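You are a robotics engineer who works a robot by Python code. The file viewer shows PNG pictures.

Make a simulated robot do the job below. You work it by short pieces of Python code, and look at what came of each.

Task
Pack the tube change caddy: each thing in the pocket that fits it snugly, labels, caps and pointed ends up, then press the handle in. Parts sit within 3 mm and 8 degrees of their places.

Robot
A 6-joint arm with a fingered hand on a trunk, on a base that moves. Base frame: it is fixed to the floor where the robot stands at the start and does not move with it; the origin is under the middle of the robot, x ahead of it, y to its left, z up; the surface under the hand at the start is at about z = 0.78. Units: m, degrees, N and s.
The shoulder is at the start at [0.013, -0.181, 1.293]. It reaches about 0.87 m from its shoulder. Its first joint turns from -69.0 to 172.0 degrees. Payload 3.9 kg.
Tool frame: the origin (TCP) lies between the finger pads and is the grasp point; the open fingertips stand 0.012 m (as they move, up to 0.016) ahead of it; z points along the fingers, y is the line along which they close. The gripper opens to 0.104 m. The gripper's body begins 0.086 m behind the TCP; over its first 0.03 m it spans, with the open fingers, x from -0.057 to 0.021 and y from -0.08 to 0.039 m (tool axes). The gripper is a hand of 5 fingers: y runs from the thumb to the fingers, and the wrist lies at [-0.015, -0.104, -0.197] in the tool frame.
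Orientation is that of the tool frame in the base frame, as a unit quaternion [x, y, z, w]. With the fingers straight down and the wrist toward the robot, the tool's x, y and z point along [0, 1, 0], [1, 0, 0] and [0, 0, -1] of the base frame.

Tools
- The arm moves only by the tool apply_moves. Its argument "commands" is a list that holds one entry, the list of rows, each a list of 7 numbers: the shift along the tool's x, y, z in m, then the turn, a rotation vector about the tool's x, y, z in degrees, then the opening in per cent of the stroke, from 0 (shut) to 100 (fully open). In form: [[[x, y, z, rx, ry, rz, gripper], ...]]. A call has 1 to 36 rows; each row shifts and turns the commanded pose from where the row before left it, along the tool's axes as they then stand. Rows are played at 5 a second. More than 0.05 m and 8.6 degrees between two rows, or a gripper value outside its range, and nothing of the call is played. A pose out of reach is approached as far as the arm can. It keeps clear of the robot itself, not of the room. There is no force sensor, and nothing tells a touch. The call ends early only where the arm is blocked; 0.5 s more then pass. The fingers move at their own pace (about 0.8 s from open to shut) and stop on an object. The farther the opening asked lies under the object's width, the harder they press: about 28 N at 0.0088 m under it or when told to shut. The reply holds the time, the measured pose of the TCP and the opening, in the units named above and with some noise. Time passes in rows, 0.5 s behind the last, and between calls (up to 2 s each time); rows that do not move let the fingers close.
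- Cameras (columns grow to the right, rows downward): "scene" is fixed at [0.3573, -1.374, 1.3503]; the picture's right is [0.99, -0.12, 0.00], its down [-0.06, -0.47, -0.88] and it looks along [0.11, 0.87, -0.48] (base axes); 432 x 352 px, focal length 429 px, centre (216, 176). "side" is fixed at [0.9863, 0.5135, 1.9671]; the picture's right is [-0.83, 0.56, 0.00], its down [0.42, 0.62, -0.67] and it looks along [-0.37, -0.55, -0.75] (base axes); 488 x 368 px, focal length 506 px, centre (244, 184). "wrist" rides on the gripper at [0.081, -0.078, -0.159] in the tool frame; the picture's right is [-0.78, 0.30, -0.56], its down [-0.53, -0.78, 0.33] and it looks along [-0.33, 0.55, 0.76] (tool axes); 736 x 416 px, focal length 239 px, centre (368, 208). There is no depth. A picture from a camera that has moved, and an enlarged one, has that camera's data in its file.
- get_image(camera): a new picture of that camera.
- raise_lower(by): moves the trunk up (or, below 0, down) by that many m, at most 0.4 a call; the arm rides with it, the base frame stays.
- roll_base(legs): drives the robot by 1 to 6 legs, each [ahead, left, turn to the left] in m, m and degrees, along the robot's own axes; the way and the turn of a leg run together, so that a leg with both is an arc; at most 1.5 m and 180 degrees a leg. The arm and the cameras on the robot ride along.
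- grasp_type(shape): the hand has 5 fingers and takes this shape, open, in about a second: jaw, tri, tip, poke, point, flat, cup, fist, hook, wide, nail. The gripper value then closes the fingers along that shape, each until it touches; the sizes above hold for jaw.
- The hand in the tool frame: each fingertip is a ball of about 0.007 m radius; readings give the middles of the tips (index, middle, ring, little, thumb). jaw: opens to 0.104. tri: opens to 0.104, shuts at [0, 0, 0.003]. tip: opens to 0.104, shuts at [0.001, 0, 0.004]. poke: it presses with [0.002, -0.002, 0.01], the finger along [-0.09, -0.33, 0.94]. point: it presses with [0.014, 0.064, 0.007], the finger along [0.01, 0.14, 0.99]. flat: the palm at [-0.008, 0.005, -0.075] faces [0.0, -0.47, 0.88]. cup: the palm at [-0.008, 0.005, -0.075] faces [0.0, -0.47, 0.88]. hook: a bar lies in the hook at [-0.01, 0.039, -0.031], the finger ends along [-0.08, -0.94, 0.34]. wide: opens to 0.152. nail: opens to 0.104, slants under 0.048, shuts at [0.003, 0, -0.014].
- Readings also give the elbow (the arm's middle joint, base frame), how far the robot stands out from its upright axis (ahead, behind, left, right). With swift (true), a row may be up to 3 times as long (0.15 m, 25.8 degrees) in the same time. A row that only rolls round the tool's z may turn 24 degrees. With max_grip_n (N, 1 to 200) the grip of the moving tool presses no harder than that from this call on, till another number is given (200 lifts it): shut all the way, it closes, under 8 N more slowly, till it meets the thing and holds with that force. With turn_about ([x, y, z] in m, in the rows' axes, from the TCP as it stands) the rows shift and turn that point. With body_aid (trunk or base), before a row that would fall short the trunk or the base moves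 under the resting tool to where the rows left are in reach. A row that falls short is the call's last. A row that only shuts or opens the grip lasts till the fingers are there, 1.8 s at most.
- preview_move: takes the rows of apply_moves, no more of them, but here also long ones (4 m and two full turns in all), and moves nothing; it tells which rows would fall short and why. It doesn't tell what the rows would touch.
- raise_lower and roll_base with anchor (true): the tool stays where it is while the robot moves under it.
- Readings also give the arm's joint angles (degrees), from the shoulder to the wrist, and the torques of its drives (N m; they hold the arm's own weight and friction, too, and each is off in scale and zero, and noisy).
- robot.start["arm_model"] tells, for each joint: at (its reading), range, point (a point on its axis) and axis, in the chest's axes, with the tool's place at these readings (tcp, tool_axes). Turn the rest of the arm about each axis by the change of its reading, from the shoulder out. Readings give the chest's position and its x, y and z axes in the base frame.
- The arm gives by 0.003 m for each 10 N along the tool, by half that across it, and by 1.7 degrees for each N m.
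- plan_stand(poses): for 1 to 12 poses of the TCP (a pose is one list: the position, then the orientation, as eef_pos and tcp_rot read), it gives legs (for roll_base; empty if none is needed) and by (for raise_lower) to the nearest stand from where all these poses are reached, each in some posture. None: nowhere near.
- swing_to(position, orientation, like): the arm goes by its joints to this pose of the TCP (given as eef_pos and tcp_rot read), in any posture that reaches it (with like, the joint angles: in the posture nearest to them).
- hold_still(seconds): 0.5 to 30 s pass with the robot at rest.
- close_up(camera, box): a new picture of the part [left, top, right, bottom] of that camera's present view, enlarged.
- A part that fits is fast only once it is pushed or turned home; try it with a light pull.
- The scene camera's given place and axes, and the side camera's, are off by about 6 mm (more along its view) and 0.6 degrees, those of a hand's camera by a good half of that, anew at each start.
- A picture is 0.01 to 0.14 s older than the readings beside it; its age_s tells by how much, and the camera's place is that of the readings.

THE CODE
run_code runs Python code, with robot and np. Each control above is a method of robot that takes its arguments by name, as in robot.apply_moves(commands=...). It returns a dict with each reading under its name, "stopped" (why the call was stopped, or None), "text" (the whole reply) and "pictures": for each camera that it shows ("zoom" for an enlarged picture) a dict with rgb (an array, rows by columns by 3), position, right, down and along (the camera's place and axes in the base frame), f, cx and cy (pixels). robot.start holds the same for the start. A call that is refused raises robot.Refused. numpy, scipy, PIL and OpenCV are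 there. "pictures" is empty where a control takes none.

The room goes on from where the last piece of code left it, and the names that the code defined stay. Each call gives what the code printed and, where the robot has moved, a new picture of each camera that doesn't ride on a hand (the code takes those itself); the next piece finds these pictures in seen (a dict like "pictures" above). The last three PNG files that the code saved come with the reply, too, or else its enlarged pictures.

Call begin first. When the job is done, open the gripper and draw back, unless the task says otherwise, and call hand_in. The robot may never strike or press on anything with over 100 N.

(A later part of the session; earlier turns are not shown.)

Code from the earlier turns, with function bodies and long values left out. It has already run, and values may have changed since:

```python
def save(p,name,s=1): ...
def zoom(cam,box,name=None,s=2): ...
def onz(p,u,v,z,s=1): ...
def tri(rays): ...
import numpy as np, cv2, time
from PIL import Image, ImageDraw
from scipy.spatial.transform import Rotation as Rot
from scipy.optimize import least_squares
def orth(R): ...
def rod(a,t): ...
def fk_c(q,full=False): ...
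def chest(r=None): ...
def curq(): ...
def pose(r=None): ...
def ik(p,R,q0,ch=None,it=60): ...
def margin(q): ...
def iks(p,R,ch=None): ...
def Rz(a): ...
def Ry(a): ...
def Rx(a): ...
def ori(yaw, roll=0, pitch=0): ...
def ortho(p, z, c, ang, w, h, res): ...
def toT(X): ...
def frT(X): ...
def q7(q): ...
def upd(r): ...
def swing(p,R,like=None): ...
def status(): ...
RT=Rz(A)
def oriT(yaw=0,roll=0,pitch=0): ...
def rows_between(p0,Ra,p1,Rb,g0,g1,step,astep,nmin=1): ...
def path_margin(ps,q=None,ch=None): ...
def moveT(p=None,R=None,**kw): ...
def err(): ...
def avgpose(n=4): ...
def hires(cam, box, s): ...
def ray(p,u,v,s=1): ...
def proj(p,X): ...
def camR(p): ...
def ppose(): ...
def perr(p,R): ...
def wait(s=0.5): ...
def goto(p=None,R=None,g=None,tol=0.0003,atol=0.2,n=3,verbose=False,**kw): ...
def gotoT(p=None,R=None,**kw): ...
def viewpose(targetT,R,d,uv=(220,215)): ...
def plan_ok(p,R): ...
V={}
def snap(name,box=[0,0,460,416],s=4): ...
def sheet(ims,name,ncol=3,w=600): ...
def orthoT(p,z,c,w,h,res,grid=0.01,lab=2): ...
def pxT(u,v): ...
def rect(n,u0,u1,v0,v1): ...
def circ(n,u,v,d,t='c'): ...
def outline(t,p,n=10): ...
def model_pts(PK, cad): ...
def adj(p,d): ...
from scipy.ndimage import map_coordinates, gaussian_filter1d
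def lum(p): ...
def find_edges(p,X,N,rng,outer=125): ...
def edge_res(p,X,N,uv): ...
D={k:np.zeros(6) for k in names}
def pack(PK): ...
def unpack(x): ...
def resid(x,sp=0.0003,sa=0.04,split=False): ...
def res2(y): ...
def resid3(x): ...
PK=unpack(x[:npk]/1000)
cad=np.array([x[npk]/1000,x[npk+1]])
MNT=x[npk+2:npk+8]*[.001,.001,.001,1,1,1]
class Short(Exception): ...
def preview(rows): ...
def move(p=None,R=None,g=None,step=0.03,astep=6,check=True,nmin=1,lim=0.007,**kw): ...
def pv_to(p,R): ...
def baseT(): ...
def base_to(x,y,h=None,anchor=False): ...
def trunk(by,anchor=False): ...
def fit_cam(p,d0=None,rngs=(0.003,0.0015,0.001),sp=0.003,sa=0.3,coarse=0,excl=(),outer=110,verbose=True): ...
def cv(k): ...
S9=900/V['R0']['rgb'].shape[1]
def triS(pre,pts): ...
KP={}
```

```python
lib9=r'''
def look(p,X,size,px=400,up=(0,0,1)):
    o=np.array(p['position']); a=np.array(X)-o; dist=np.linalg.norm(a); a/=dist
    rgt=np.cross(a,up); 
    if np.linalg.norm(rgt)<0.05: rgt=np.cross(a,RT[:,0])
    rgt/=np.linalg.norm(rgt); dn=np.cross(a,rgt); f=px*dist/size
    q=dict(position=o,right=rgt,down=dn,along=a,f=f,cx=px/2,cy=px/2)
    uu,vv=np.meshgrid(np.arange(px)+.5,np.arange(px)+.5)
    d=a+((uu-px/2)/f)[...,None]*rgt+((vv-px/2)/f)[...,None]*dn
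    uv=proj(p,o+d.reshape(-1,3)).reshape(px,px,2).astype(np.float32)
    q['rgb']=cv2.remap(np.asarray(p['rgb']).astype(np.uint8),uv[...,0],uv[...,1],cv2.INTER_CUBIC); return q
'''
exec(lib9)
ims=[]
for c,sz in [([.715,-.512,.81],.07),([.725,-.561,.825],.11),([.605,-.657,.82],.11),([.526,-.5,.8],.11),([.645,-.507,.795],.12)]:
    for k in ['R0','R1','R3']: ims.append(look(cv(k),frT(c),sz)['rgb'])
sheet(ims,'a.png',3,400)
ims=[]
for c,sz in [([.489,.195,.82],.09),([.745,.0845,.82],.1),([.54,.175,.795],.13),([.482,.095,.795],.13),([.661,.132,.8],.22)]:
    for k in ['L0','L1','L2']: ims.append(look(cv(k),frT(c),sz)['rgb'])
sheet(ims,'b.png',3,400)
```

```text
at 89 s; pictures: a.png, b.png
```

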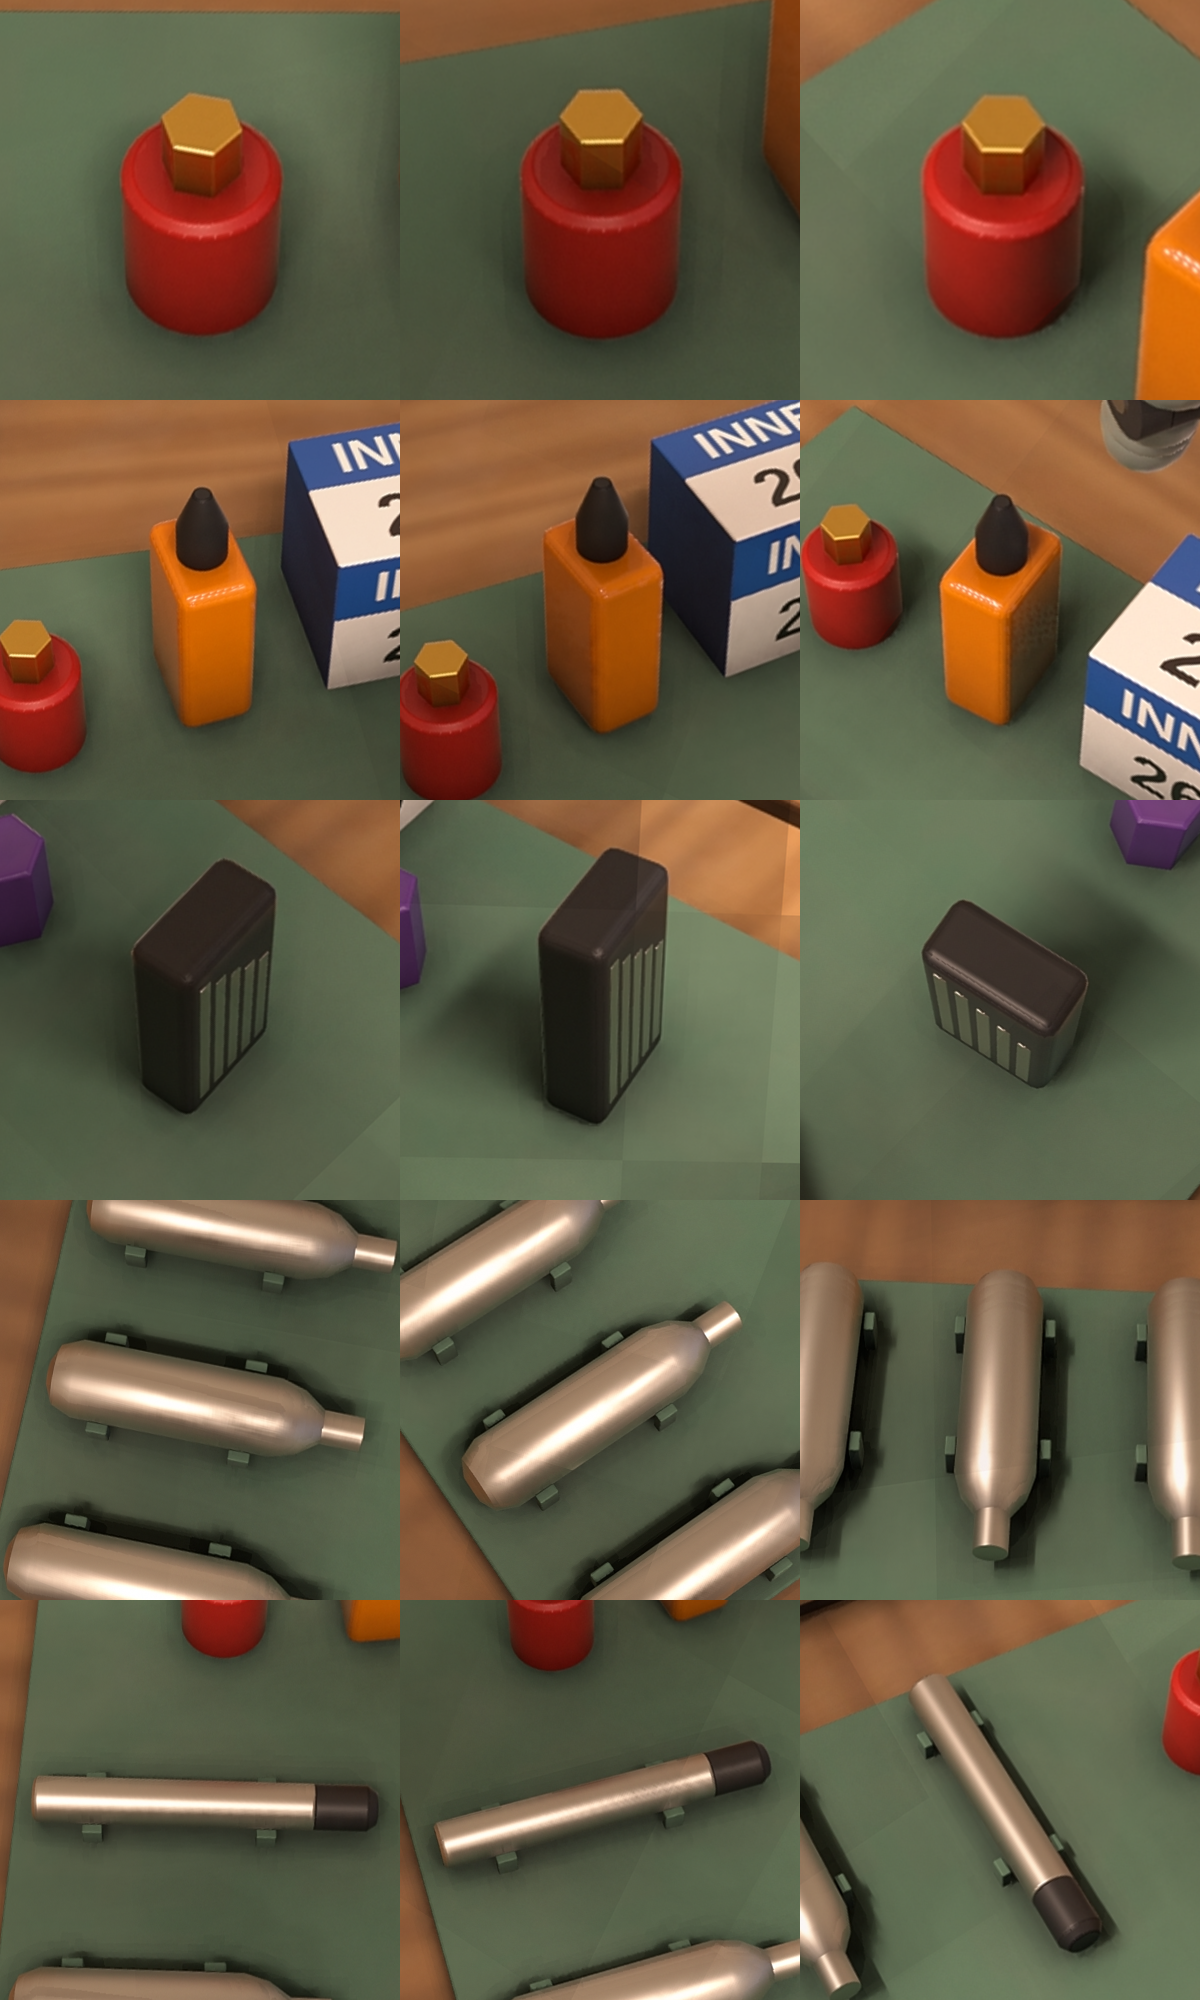

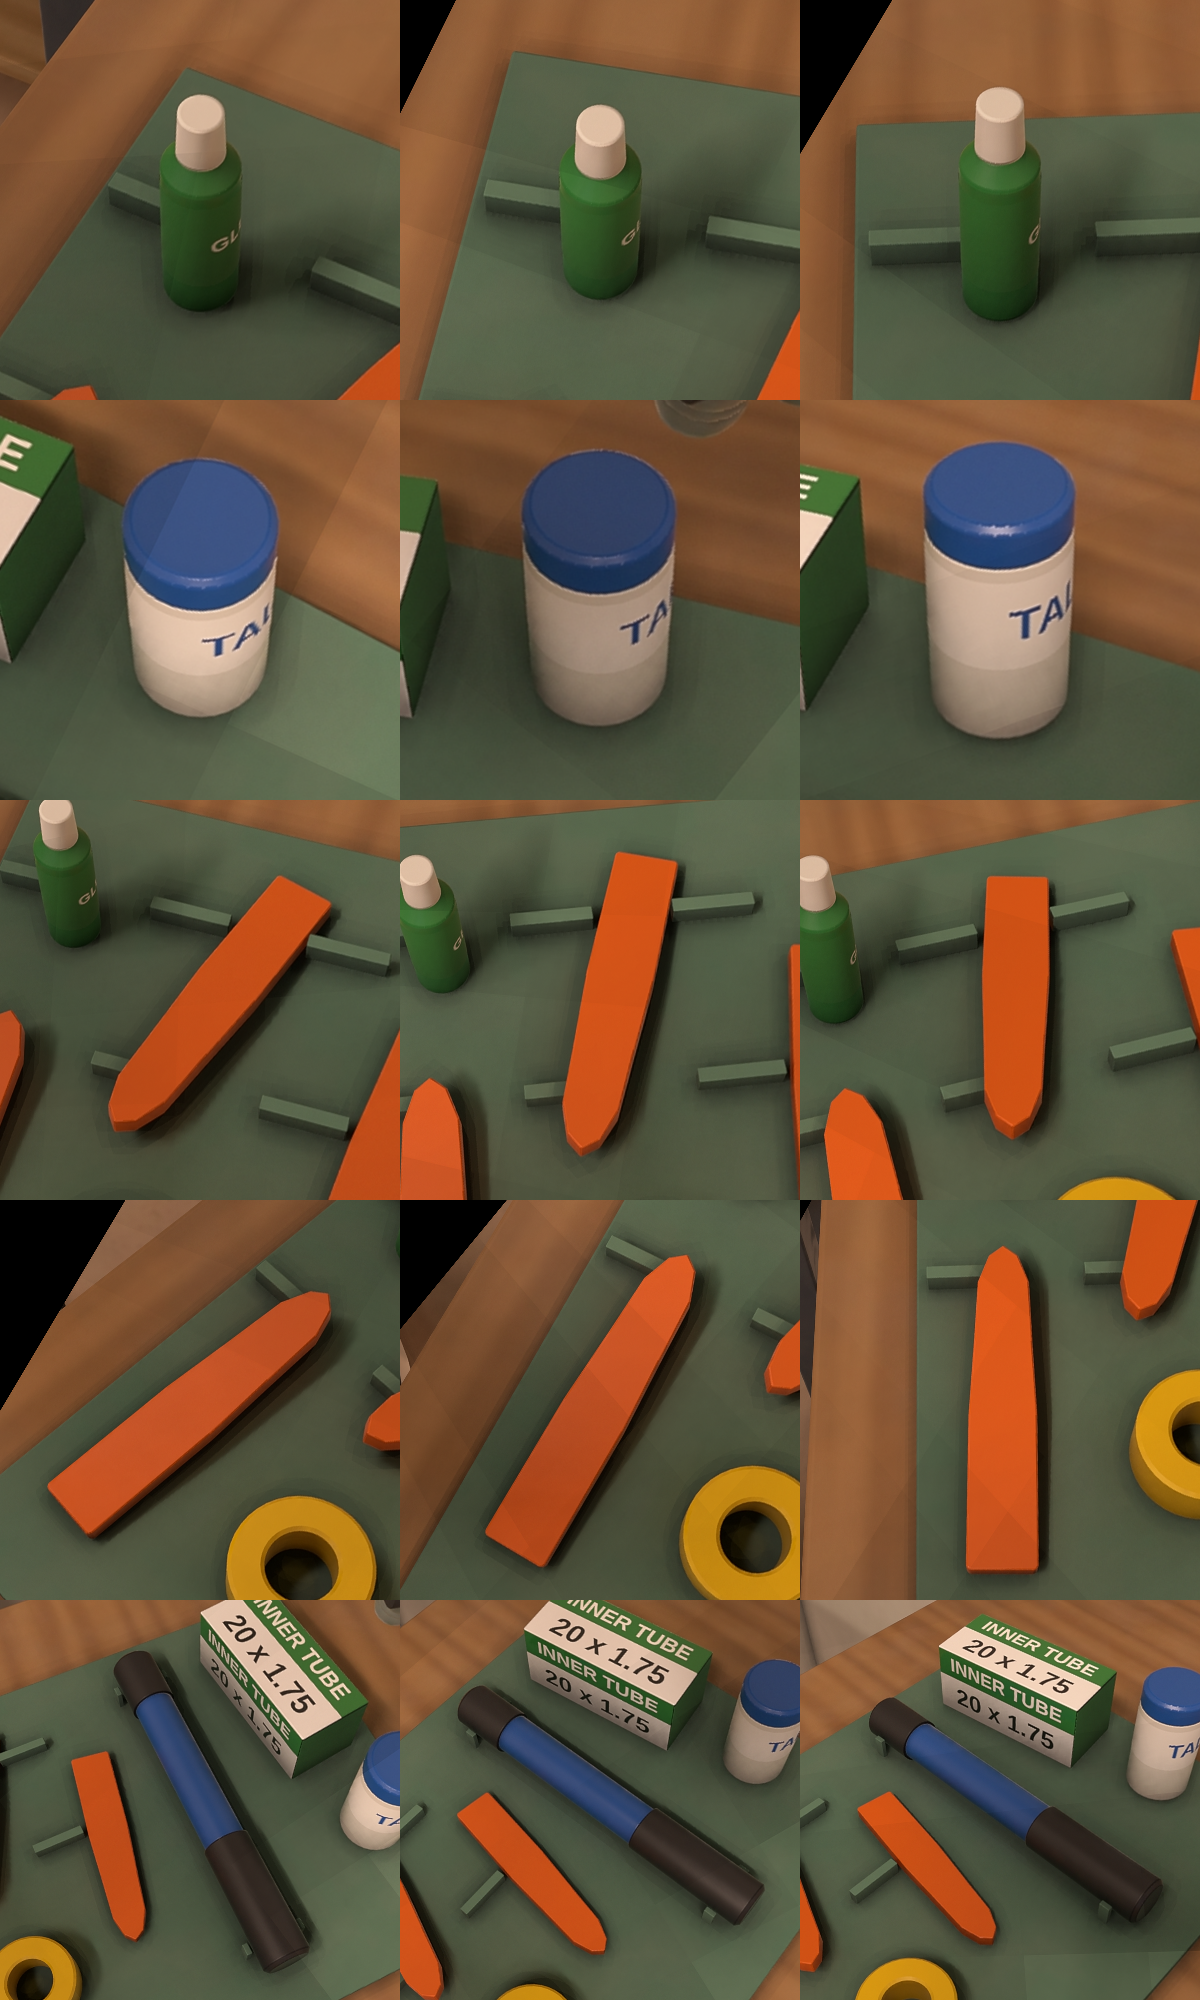

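```python
lib10=r'''
from scipy.ndimage import map_coordinates, gaussian_filter1d
AN=np.linspace(0,2*np.pi,48,endpoint=False)
def rev(prof): return np.vstack([np.c_[r*np.cos(AN),r*np.sin(AN),np.full(len(AN),z)] for r,z in prof])
def prism(af,z0,z1,n=6,ph=30):
    a=np.radians(ph)+np.arange(n)*2*np.pi/n; r=af/2/np.cos(np.pi/n)
    return np.vstack([np.c_[r*np.cos(a),r*np.sin(a),np.full(n,z)] for z in (z0,z1)])
_S=np.array([[np.cos(a)*np.cos(b),np.sin(a)*np.cos(b),np.sin(b)] for b in np.radians([0,30,60]) for a in np.radians([0,30,60,90])]+[[0,0,1]])
def rbox(a,b,h,r,c=(0,0,0)):
    return np.vstack([(np.array([a/2-r,b/2-r,h/2-r])+_S*r)*[i,j,k] for i in(1,-1) for j in(1,-1) for k in(1,-1)])+[0,0,h/2]+np.array(c)
def ccyl(d,z0,z1,c): return rev([(d/2-c,z0),(d/2,z0+c),(d/2,z1-c),(d/2-c,z1)])
SH={
 'infl':(lambda s:[ccyl(s[0],0,s[1],1.2),prism(12,s[1],s[2])],[28,32,44]),
 'oil':(lambda s:[rbox(s[0],s[1],s[2],3),rev([(7,s[2]),(6.5,s[2]+11),(2.2,s[3])])],[32,22,56,80]),
 'hex':(lambda s:[prism(s[0],0,s[1])],[24,32]),
 'multi':(lambda s:[rbox(s[0],s[1],s[2],3.5)],[20,40,68]),
 'patch':(lambda s:[rbox(s[0],s[1],s[2],3)],[34,54,24]),
 'tubeL':(lambda s:[rbox(s[0],s[1],s[2],0.3)],[50,125,54]),
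 'tubeS':(lambda s:[rbox(s[0],s[1],s[2],0.3)],[44,100,46]),
 'talc':(lambda s:[ccyl(s[0],0,s[1],1.3)],[36,66]),
 'glue':(lambda s:[rev([(s[0]/2-1,0),(s[0]/2,1),(s[0]/2,s[1]),(5.5,s[1]+5)]),rev([(5.7,s[1]+5),(5.2,s[2]-.7),(4.5,s[2])])],[18,45,64]),
 'tape':(lambda s:[ccyl(s[0],0,s[1],0.8)],[44,20]),
 'pump':(lambda s:[ccyl(s[0],0,s[2],1.5),ccyl(s[4],s[2],s[1]-s[3],0.1),ccyl(s[0],s[1]-s[3],s[1],1.5)],[26,200,35,65,24]),
 'co':(lambda s:[rev([(s[2],0),(s[0]/2-1.3,s[3]*.45),(s[0]/2,s[3]),(s[0]/2,s[4]),(s[0]/2-2.2,(s[4]+s[5])/2+1),(4.7,s[5])]),rev([(4.6,s[5]),(4.6,s[1])])],[22,88,6,7,65,77]),
 'gauge':(lambda s:[ccyl(s[0],0,s[1]-5,1.0),rev([(s[0]/2,s[1]-8),(s[0]/2,s[1]-3),(s[0]/2-2,s[1])])],[14,104]),
 'lev':(lambda s:[np.array([[x*s[0]/2,y*w,z] for x in(1,-1) for y in(1,-1) for w,z in [(s[1]/2,0),(s[1]/2,s[3]),(s[4]/2,s[5]),(s[6]/2,s[7]),(0.1,s[2])]])],[7,22,112,52,17,98,9,109]),
 'handle':(lambda s:[rbox(s[0],s[1],s[2],.8,(0,140,0)),rbox(s[0],s[1],s[2],.8,(0,-140,0)),rbox(s[0],s[3],s[4],1.5,(0,0,s[2])),rbox(s[5],s[6],s[7],3,(0,0,s[2]+s[4]/2-s[7]/2))],[22,14,120,294,16,26,110,20]),
}
SP={k:np.array(v[1],float) for k,v in SH.items()}
def shp(n): return n.rstrip('123ABC') if n.rstrip('123ABC') in SH else n
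def parts(n,s=None): return [x/1000 for x in SH[shp(n)][0](SP[shp(n)] if s is None else s)]
def colimg(p):
    if 'C' not in p:
        c=cv2.cvtColor(np.asarray(p['rgb']).astype(np.float32)/255,cv2.COLOR_RGB2Lab); c[...,0]*=0.8
        p['C']=cv2.GaussianBlur(c,(0,0),0.8)
    return p['C']
def sil(p,Ps,ds=0.001):
    uvs=[proj(p,P) for P in Ps]; hs=[cv2.convexHull(u.astype(np.float32),returnPoints=False)[:,0] for u in uvs]
    dist=np.linalg.norm(Ps[0].mean(0)-p['position']); k=p['f']/dist; out=[];off=np.cumsum([0]+[len(P) for P in Ps])
    for a,(u,h) in enumerate(zip(uvs,hs)):
        c=u[h].mean(0); h2=np.roll(h,-1); L=np.linalg.norm(u[h2]-u[h],axis=1); cum=np.r_[0,np.cumsum(L)]
        for s in np.arange(0.5,cum[-1],ds*k):
            e=np.searchsorted(cum,s)-1; t=(s-cum[e])/L[e]; q=u[h[e]]*(1-t)+u[h2[e]]*t; d=(u[h2[e]]-u[h[e]])/L[e]; n=np.array([d[1],-d[0]])
            if n@(q-c)<0: n=-n
            if any(b!=a and cv2.pointPolygonTest(uvs[b][hs[b]].astype(np.float32),(float(q[0]),float(q[1])),True)>-0.0004*k for b in range(len(Ps))): continue
            out.append([h[e]+off[a],h2[e]+off[a],t,q[0],q[1],n[0],n[1]])
    return np.array(out),k
def search(p,S,k,rng,th=0.6):
    C=colimg(p); ts=np.arange(-rng*k-2,rng*k+2.01,0.5); U=S[:,3:4]+ts*S[:,5:6];W=S[:,4:5]+ts*S[:,6:7]
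    ok=(U.min(1)>2)&(W.min(1)>2)&(U.max(1)<C.shape[1]-3)&(W.max(1)<C.shape[0]-3)
    I=np.stack([map_coordinates(C[...,c],[W,U],order=1,mode='nearest') for c in range(3)],-1)
    G=np.linalg.norm(gaussian_filter1d(I,1.5,axis=1,order=1,mode='nearest'),axis=2)
    if 'mask' in p: ok&=map_coordinates(p['mask'],[S[:,4],S[:,3]],order=0)==0
    ok&=np.abs(I).sum(2).min(1)>0.01
    pk=np.zeros_like(G,bool); pk[:,2:-2]=(G[:,2:-2]>=G[:,1:-3])&(G[:,2:-2]>G[:,3:-1])
    sc=np.where(pk,np.sqrt(G)*np.exp(-0.5*(ts/(rng*k))**2),0); j=np.clip(sc.argmax(1),1,len(ts)-2); i=np.arange(len(S))
    ok&=(sc.max(1)>0)&(G[i,j]>th); den=G[i,j-1]-2*G[i,j]+G[i,j+1]; dj=0.5*(G[i,j-1]-G[i,j+1])/np.where(np.abs(den)<1e-9,-1,den)
    t=ts[j]+0.5*np.clip(dj,-1,1)
    return S[:,3:5]+t[:,None]*S[:,5:7],ok
def fit_obj(n,pos,R,views,sp=0.003,sa=4.0,ss=0.0,rngs=(0.003,0.002,0.0012,0.0008),sv=0.0,verbose=True,frame=None):
    # sp, sa: priors along/about the axes of frame (default table); ss: prior on sizes in mm; sv: shift of each view in mm
    F=RT if frame is None else frame; s0=SP[shp(n)].copy(); ns=len(s0) if np.any(ss) else 0; nv=2*len(views) if np.any(sv) else 0
    sp=np.ones(3)*sp*1000; sa=np.ones(3)*sa; x=np.zeros(6+ns+nv); base=parts(n); cen=np.vstack(base).mean(0)*1.0
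    svv=np.repeat(np.ones(len(views))*sv,2)
    def geo(x):
        R2=Rot.from_rotvec(F@np.radians(x[3:6])).as_matrix()@R; p2=pos+R@cen-R2@cen+F@x[:3]/1000
        return p2,R2,[P@R2.T+p2 for P in (parts(n,s0+x[6:6+ns]) if ns else base)]
    def vw(x,i):
        if not nv: return views[i]
        v=dict(views[i]); d=x[6+ns+2*i:8+ns+2*i]/1000; v['position']=v['position']+v['right']*d[0]+v['down']*d[1]; return v
    for v in views: colimg(v)
    for it,rng in enumerate(rngs):
        Ps=geo(x)[2]; ob=[]
        for i in range(len(views)):
            v=vw(x,i); S,k=sil(v,Ps); uv,ok=search(v,S,k,rng); ob.append((S[ok],uv[ok],k))
        def raw(x):
            X=np.vstack(geo(x)[2]); o=[]
            for i,(S,uv,k) in enumerate(ob):
                u=proj(vw(x,i),X); q=u[S[:,0].astype(int)]*(1-S[:,2:3])+u[S[:,1].astype(int)]*S[:,2:3]
                o.append(((q-uv)*S[:,5:7]).sum(1)/k*1000)
            return o
        c=max(0.15,rng*1000*0.2)
        def f(x):
            e=np.concatenate(raw(x))/c
            return np.r_[np.sign(e)*np.sqrt(np.log1p(e*e))*0.5,x[:3]/sp,x[3:6]/sa,x[6:6+ns]/(np.ones(ns)*ss) if ns else [],x[6+ns:]/svv if nv else []]
        sol=least_squares(f,x,max_nfev=15); x=sol.x
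    p2,R2,Ps=geo(x); e=raw(x)
    sd=np.sqrt(np.diag(np.linalg.inv(sol.jac.T@sol.jac)))[:6]
    for i,v in enumerate(views): v['ob']=(ob[i][1],np.abs(e[i])<0.3); v['sil']=sil(vw(x,i),Ps,0.0007)[0][:,3:5]
    if verbose: print(n,'d',np.round(x[:6],2),'sd',np.round(sd,2),'inl',['%d/%d'%((np.abs(q)<0.3).sum(),len(q)) for q in e],('s',np.round(s0+x[6:6+ns],1)) if ns else '',np.round(x[6+ns:],2) if nv else '')
    return p2,R2,(s0+x[6:6+ns] if ns else s0)
def drawn(v):
    im=np.ascontiguousarray(v['rgb']).copy()
    for q in v.get('sil',[]): cv2.circle(im,(int(round(q[0]*16)),int(round(q[1]*16))),10,(0,255,255),-1,cv2.LINE_AA,4)
    if 'ob' in v:
        for q,o in zip(*v['ob']):
            if not o: cv2.circle(im,(int(round(q[0]*16)),int(round(q[1]*16))),12,(255,0,255),-1,cv2.LINE_AA,4)
    return im
def objview(p,n,pos,R,res=0.00022,pad=0.02):
    X=np.vstack(parts(n))@R.T+pos; c=(X.min(0)+X.max(0))/2; size=2*np.linalg.norm(X-c,axis=1).max()*1.05+pad
    return look(p,c,size,int(size/res))
'''
exec(lib10)
ZM=0.787
OB={}
def up(n,x,y,yaw=0): OB[n]=(frT([x/1000,y/1000,ZM]),RT@Rz(yaw))
def lying(n,b,t,xup=True):
    b=np.array(b)/1000;t=np.array(t)/1000; z=(t-b)/np.linalg.norm(t-b); x=np.array([0,0,1.]); x=x-z*(x@z);x/=np.linalg.norm(x)
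    OB[n]=(frT(b),RT@np.c_[x,np.cross(z,x),z])
up('infl',715,-511.7);up('oil',725,-560.8,5);up('hex',685.5,-651,0);up('multi',605.2,-657.2,-7);up('patch',505.4,-638,-28);up('tubeL',744.8,-657.4,-5)
up('talc',745.3,84.5);up('glue',488.9,194.9);up('tape',544.7,77.2);up('tubeS',731,178,6)
lying('pump',[661,232,801],[661,32,801]);lying('co1',[474,-457,799],[474,-545,799]);lying('co2',[526,-457,799],[526,-545,799]);lying('co3',[578,-457,799],[578,-545,799]);lying('gauge',[645,-455,795],[645,-558,795])
lying('levA',[481.6,40,790],[484.7,151,796]);lying('levB',[562,227,791.5],[529.7,122.7,799.5]);lying('levC',[616.4,187.2,790.7],[599.2,78.3,790.5])
ims=[];SFIT={}
for n in ['infl','oil','hex','multi','patch','tubeL','co1','co2','co3','gauge']:
    vs=[objview(cv(k),n,*OB[n]) for k in ['R0','R1','R2','R3']]
    ly=n[:2] in('co','ga')
    p,R,s=fit_obj(n,*OB[n],vs,sp=[.003,.003,.003 if ly else .0003],sa=[2,1,3] if ly else [.1,.1,20],ss=2,sv=0.4,rngs=(.005,.003,.002,.0012,.0008)); OB[n]=(p,R);SFIT[n]=s
    print('   ',toT(p)*1000,np.round(Rot.from_matrix(RT.T@R).as_euler('ZYX',degrees=True),1) if not ly else toT(R[:,2])); ims+=[drawn(vs[0]),drawn(vs[3])]
sheet(ims,'a.png',5,380)
```

```text
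infl d [  0.2   -0.63  -0.05   0.03   0.01 -12.01] sd [0.29 0.21 0.28 0.08 0.09 1.19] inl ['115/116', '119/120', '102/111', '112/117'] ('s', array([27.7, 31.2, 44. ])) [ 0.09 -0.06  0.08  0.02 -0.08 -0.04 -0.11 -0.08]
    [ 715.1972 -512.327   786.9529] [-12.   0.   0.]
oil d [-0.11 -0.83  0.05  0.01  0.04  3.31] sd [0.3  0.21 0.27 0.05 0.08 0.15] inl ['153/159', '168/173', '144/150', '129/147'] ('s', array([30.9, 21.6, 57.2, 79.8])) [ 0.13 -0.02  0.01  0.12 -0.06 -0.11  0.06  0.03]
    [ 724.8574 -561.6206  787.0498] [8.3 0.  0. ]
hex d [-0.15 -0.98  0.17  0.02 -0.02 -7.77] sd [0.28 0.23 0.28 0.09 0.1  0.38] inl ['53/106', '51/107', '30/96', '35/88'] ('s', array([26.2, 30.2])) [-0.33  0.45  0.19  0.25  0.01 -0.19  0.43 -0.1 ]
    [ 685.3516 -651.9736  787.1727] [-7.8 -0.   0. ]
multi d [-0.79 -1.39  0.01 -0.03  0.09 14.71] sd [0.23 0.22 0.28 0.07 0.06 0.12] inl ['174/174', '182/184', '156/159', '123/138'] ('s', array([19.2, 39.3, 71.6])) [ 0.09 -0.2   0.07  0.1  -0.1  -0.2  -0.09  0.05]
    [ 604.3644 -658.6172  787.0056] [ 7.7  0.1 -0. ]
patch d [ 0.58 -0.03 -0.02  0.02 -0.01 -3.2 ] sd [0.2  0.21 0.28 0.09 0.09 0.06] inl ['180/180', '181/181', '178/178', '179/179'] ('s', array([34. , 53.9, 25.5])) [ 0.03 -0.12  0.    0.07 -0.09 -0.03 -0.05 -0.16]
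    [ 505.9779 -638.0278  786.9784] [-31.2  -0.    0. ]
tubeL d [ 0.06 -0.26  0.    0.01  0.09  8.72] sd [0.31 0.21 0.27 0.05 0.07 0.04] inl ['384/390', '351/369', '347/364', '350/358'] ('s', array([ 49.3, 124.5,  54.7])) [ 0.08 -0.06  0.07  0.12 -0.1  -0.15 -0.06  0.01]
    [ 744.8148 -657.6595  787.0033] [3.7 0.1 0. ]
co1 d [-0.24 -0.96 -1.12  0.27  0.14  0.16] sd [0.2  0.29 0.68 0.24 0.94 0.04] inl ['191/202', '190/198', '178/201', '172/179'] ('s', array([22. , 87.7,  5.5,  8.3, 63.7, 76.6])) [ 0.05  0.02 -0.01 -0.06  0.04  0.04 -0.07 -0.14]
    [ 473.6276 -457.9613  798.1112] [ 0.0028 -1.     -0.0047]
co2 d [-0.28 -0.88 -1.22  0.15  0.1   0.22] sd [0.22 0.29 0.67 0.22 0.96 0.05] inl ['186/203', '191/199', '170/201', '167/182'] ('s', array([22.1, 87.6,  5.8,  8.3, 63.5, 76.5])) [ 0.08  0.01  0.02 -0.03  0.05 -0.09 -0.1  -0.09]
    [ 525.533  -457.8823  797.9078] [ 0.0038 -1.     -0.0026]
co3 d [-0.32 -0.66 -1.2   0.33  0.04  0.31] sd [0.27 0.29 0.67 0.22 0.97 0.07] inl ['189/202', '179/187', '162/186', '155/174'] ('s', array([22. , 87.7,  5.4,  8.5, 63.7, 76.5])) [ 0.09 -0.02  0.07 -0.01 -0.03 -0.12 -0.07 -0.01]
    [ 577.4199 -457.6582  798.0862] [ 0.0053 -1.     -0.0058]
gauge d [ 1.54 -2.13 -0.44  0.71  0.36  0.45] sd [0.37 0.28 0.69 0.21 0.99 0.11] inl ['195/213', '193/200', '120/213', '136/180'] ('s', array([  9.6, 103. ])) [ 0.14 -0.07 -0.22  0.07  0.15 -0.06 -0.24  0.  ]
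    [ 645.9875 -457.1348  795.451 ] [ 0.0078 -0.9999 -0.0125]
at 89 s; pictures: a.png
```

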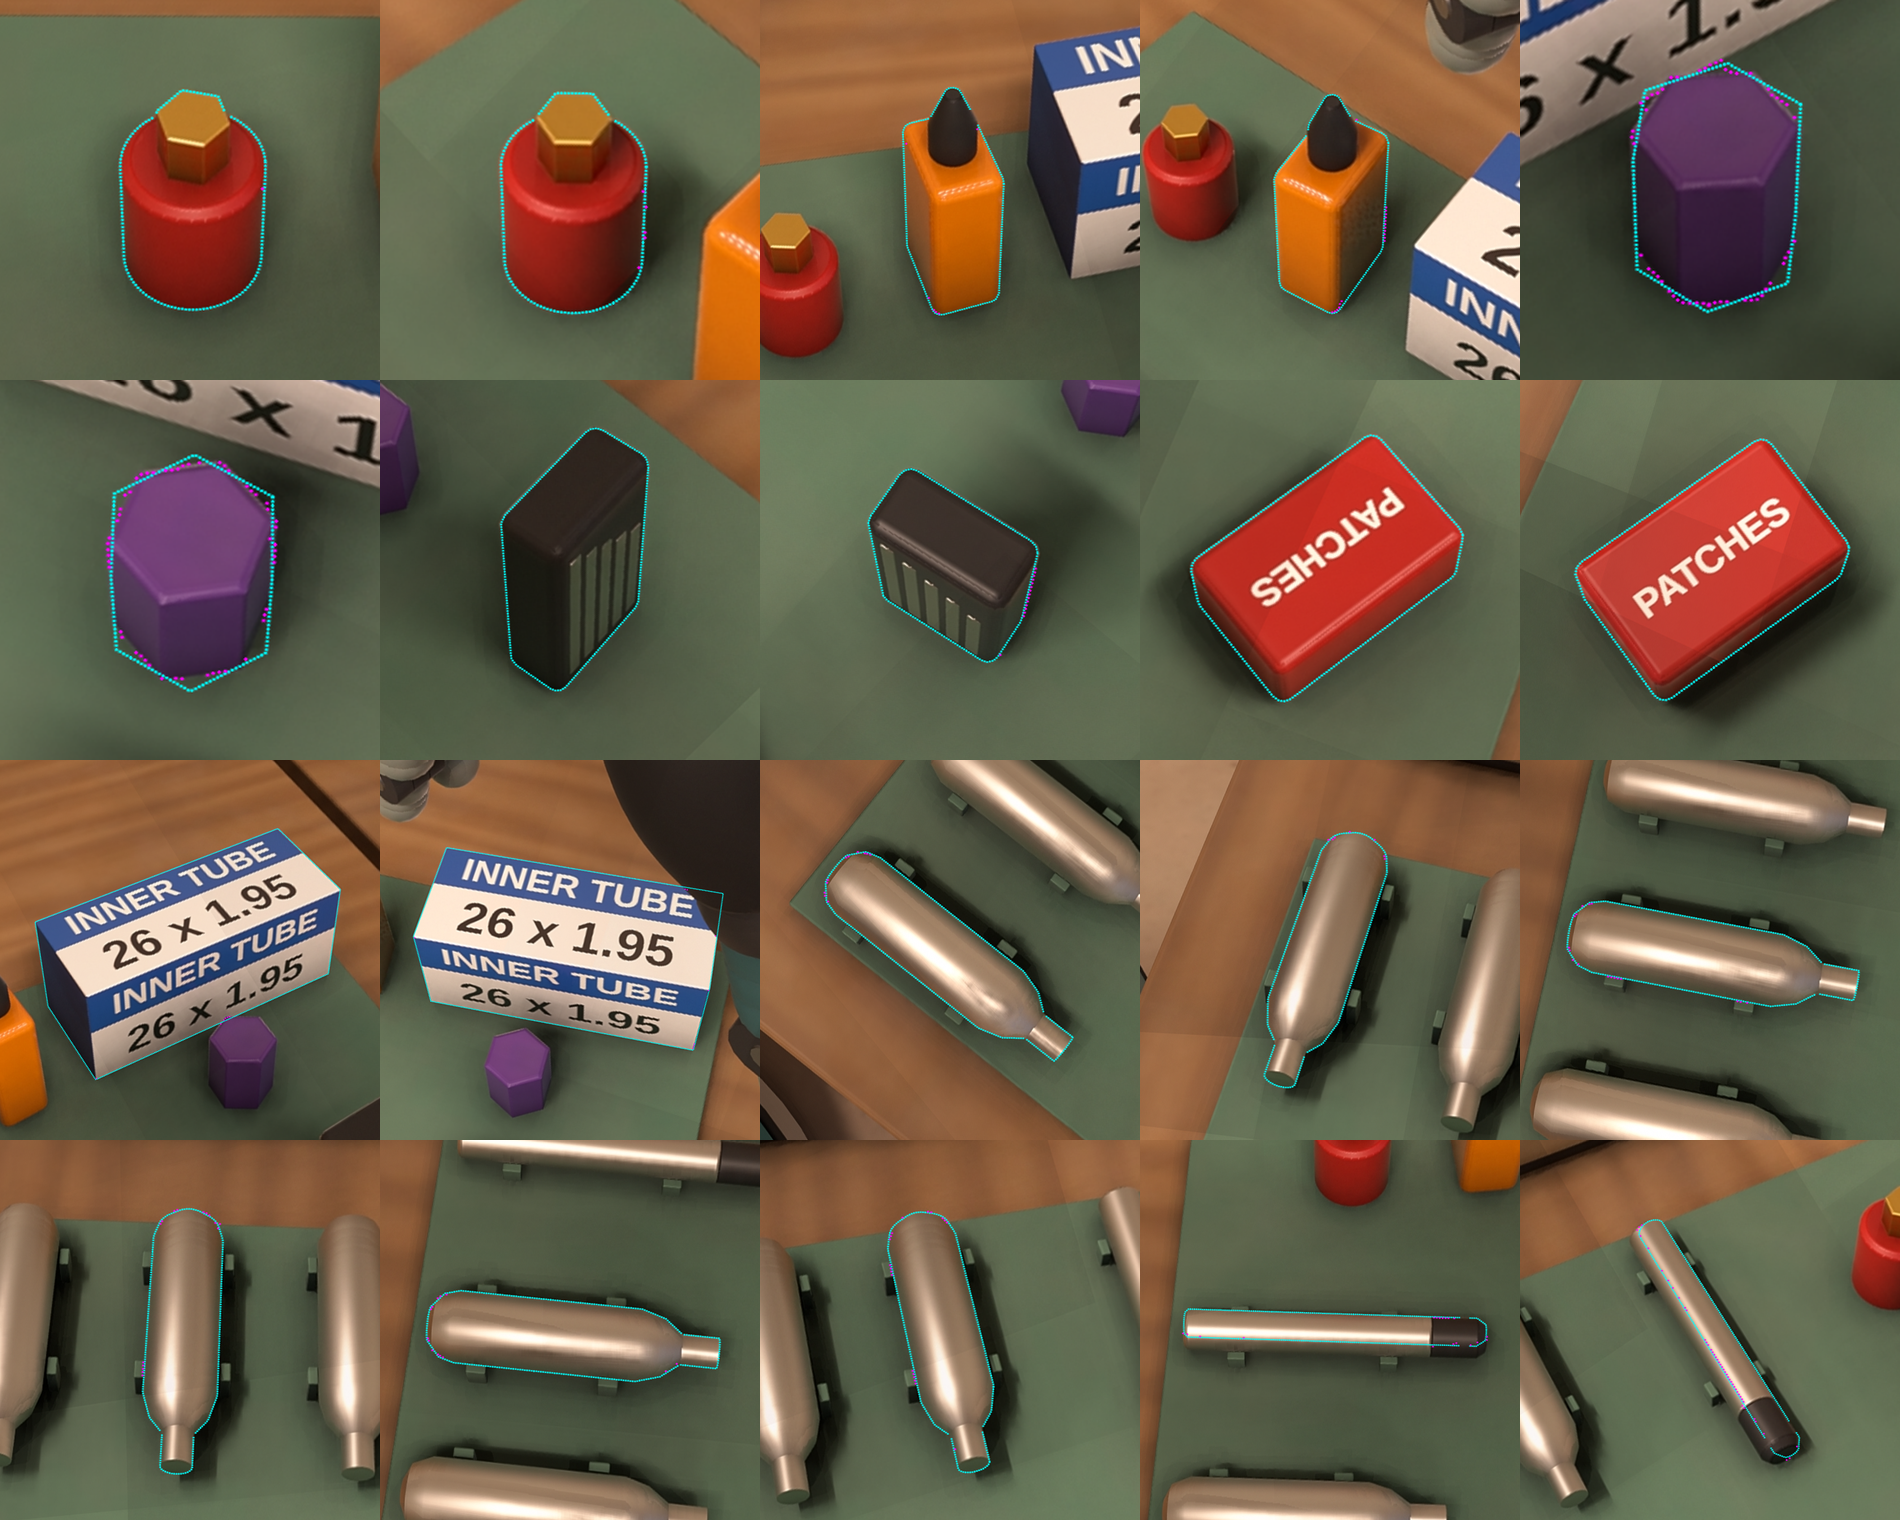

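```python
ims=[]
up('hex',685.4,-652,22); lying('gauge',[644,-457,794.2],[644,-560,794.2])
for n,rn in [('hex',(.003,.002,.0012,.0008)),('gauge',(.0015,.0012,.0008))]:
    vs=[objview(cv(k),n,*OB[n]) for k in ['R0','R1','R2','R3']]; ly=n=='gauge'
    p,R,s=fit_obj(n,*OB[n],vs,sp=[.003,.003,.003 if ly else .0003],sa=[2,1,3] if ly else [.1,.1,20],ss=[.1,2] if ly else 2,sv=0.4,rngs=rn); OB[n]=(p,R);SFIT[n]=s
    print('   ',toT(p)*1000,np.round(Rot.from_matrix(RT.T@R).as_euler('ZYX',degrees=True),1) if not ly else toT(R[:,2])); ims+=[drawn(vs[0]),drawn(vs[3])]
for n in ['talc','glue','tape','tubeS','pump','levA','levB','levC']:
    vs=[objview(cv(k),n,*OB[n]) for k in ['L0','L1','L2']]
    ly=n[:2] in('pu','le')
    p,R,s=fit_obj(n,*OB[n],vs,sp=[.003,.003,.003 if ly else .0003],sa=[2,3,3] if ly else [.1,.1,20],ss=2,sv=0.4,rngs=(.004,.003,.002,.0012,.0008)); OB[n]=(p,R);SFIT[n]=s
    print('   ',toT(p)*1000,np.round(Rot.from_matrix(RT.T@R).as_euler('ZYX',degrees=True),1) if not ly else (toT(R[:,2]),toT(R[:,1]))); ims+=[drawn(vs[0]),drawn(vs[2])]
sheet(ims,'a.png',5,380)
Image.fromarray(orthoT(cv('H1'),0.806,[0.89,-0.35],0.38,0.24,0.00025)).save('b.png')
```

```text
hex d [-0.34  0.15  0.13 -0.03  0.03 10.08] sd [0.27 0.22 0.28 0.08 0.09 0.34] inl ['114/114', '113/117', '108/110', '104/107'] ('s', array([24.1, 31.8])) [ 0.05  0.02 -0.09  0.34 -0.09 -0.12  0.27  0.07]
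    [ 685.0559 -651.8599  787.135 ] [32.1  0.  -0. ]
gauge d [ 0.62 -0.26 -0.57  0.16 -0.13  0.25] sd [0.35 0.28 0.66 0.2  0.98 0.09] inl ['141/188', '157/180', '157/185', '151/172'] ('s', array([ 14. , 102.7])) [ 0.13 -0.05 -0.07  0.05  0.02 -0.06 -0.07  0.01]
    [ 644.3103 -457.2605  793.8342] [ 0.0043 -1.     -0.0028]
talc d [ 0.28  0.39 -0.01  0.06 -0.05 -1.78] sd [0.33 0.26 0.29 0.06 0.08 1.93] inl ['168/173', '175/179', '193/195'] ('s', array([36. , 68.8])) [-0.1  -0.08  0.08  0.15  0.05  0.01]
    [745.6074  84.9281 786.9932] [-1.8 -0.   0.1]
glue d [ 0.16  0.11 -0.07  0.01 -0.06  9.36] sd [0.24 0.34 0.29 0.09 0.06 2.27] inl ['116/119', '108/109', '127/127'] ('s', array([18.5, 45.2, 64.2])) [-0.11 -0.01  0.    0.16  0.05 -0.24]
    [489.0993 195.0227 786.9271] [ 9.4 -0.1  0. ]
tape d [ 0.79 -0.15 -0.02  0.    0.03 -0.91] sd [0.23 0.25 0.29 0.1  0.09 1.16] inl ['146/146', '138/145', '147/147'] ('s', array([44.2, 18.9])) [ 0.03  0.04 -0.03  0.11 -0.06 -0.16]
    [545.4833  77.0488 786.9824] [-0.9  0.   0. ]
tubeS d [ 1.79  1.16  0.05 -0.09  0.14  1.03] sd [0.32 0.31 0.29 0.07 0.08 0.05] inl ['308/315', '314/317', '315/318'] ('s', array([43.6, 99.7, 45.6])) [-0.09 -0.11  0.07  0.12  0.13 -0.23]
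    [732.7348 179.1219 787.0519] [ 7.   0.1 -0.1]
pump d [ 1.8   0.49 -1.08  0.06 -2.84  0.15] sd [0.48 0.82 1.02 0.07 2.26 0.03] inl ['431/467', '405/467', '346/446'] ('s', array([ 26.6, 199.2,  35. ,  68. ,  23.7])) [-0.06 -0.23  0.1   0.28  0.2  -0.42]
    [662.5589 232.4917 799.9977] (array([ 0.0026, -1.    , -0.0009]), array([-0.9988, -0.0026, -0.0495]))
levA d [ 0.01 -0.4   1.96  1.01 -1.25 -0.52] sd [0.29 0.3  1.19 0.18 0.77 0.06] inl ['252/254', '248/255', '217/249'] ('s', array([  6.1,  21.9, 111.9,  49.4,  17. ,  98.2,   9.8, 108.1])) [ 0.12 -0.17  0.23 -0.27  0.02  0.45]
    [481.0481  39.705  790.6063] (array([0.0355, 0.9968, 0.0722]), array([ 0.9991, -0.0371,  0.0212]))
levB d [-0.04  2.27 -0.04 -1.46  0.77 -0.07] sd [0.26 0.84 1.11 0.19 0.43 0.04] inl ['216/223', '218/222', '191/193'] ('s', array([  6.1,  22. , 112.4,  50.4,  17.2,  98.7,  10. , 108.6])) [-0.03  0.01 -0.01  0.16 -0.03 -0.09]
    [561.9559 229.082  789.3715] (array([-0.295 , -0.9501,  0.1013]), array([-0.9548,  0.2971,  0.0053]))
levC d [ 0.27  1.24 -0.75 -0.25 -0.23  0.07] sd [0.37 0.71 1.11 0.24 0.51 0.04] inl ['217/235', '234/239', '210/219'] ('s', array([  5.6,  22. , 112.2,  49.7,  17.1,  98.4,  10. , 108.3])) [ 0.04 -0.02 -0.04  0.15  0.01 -0.06]
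    [616.5722 188.4507 789.6704] (array([-0.1548, -0.988 ,  0.0019]), array([-0.9879,  0.1547, -0.0046]))
at 89 s; pictures: a.png, b.png
```

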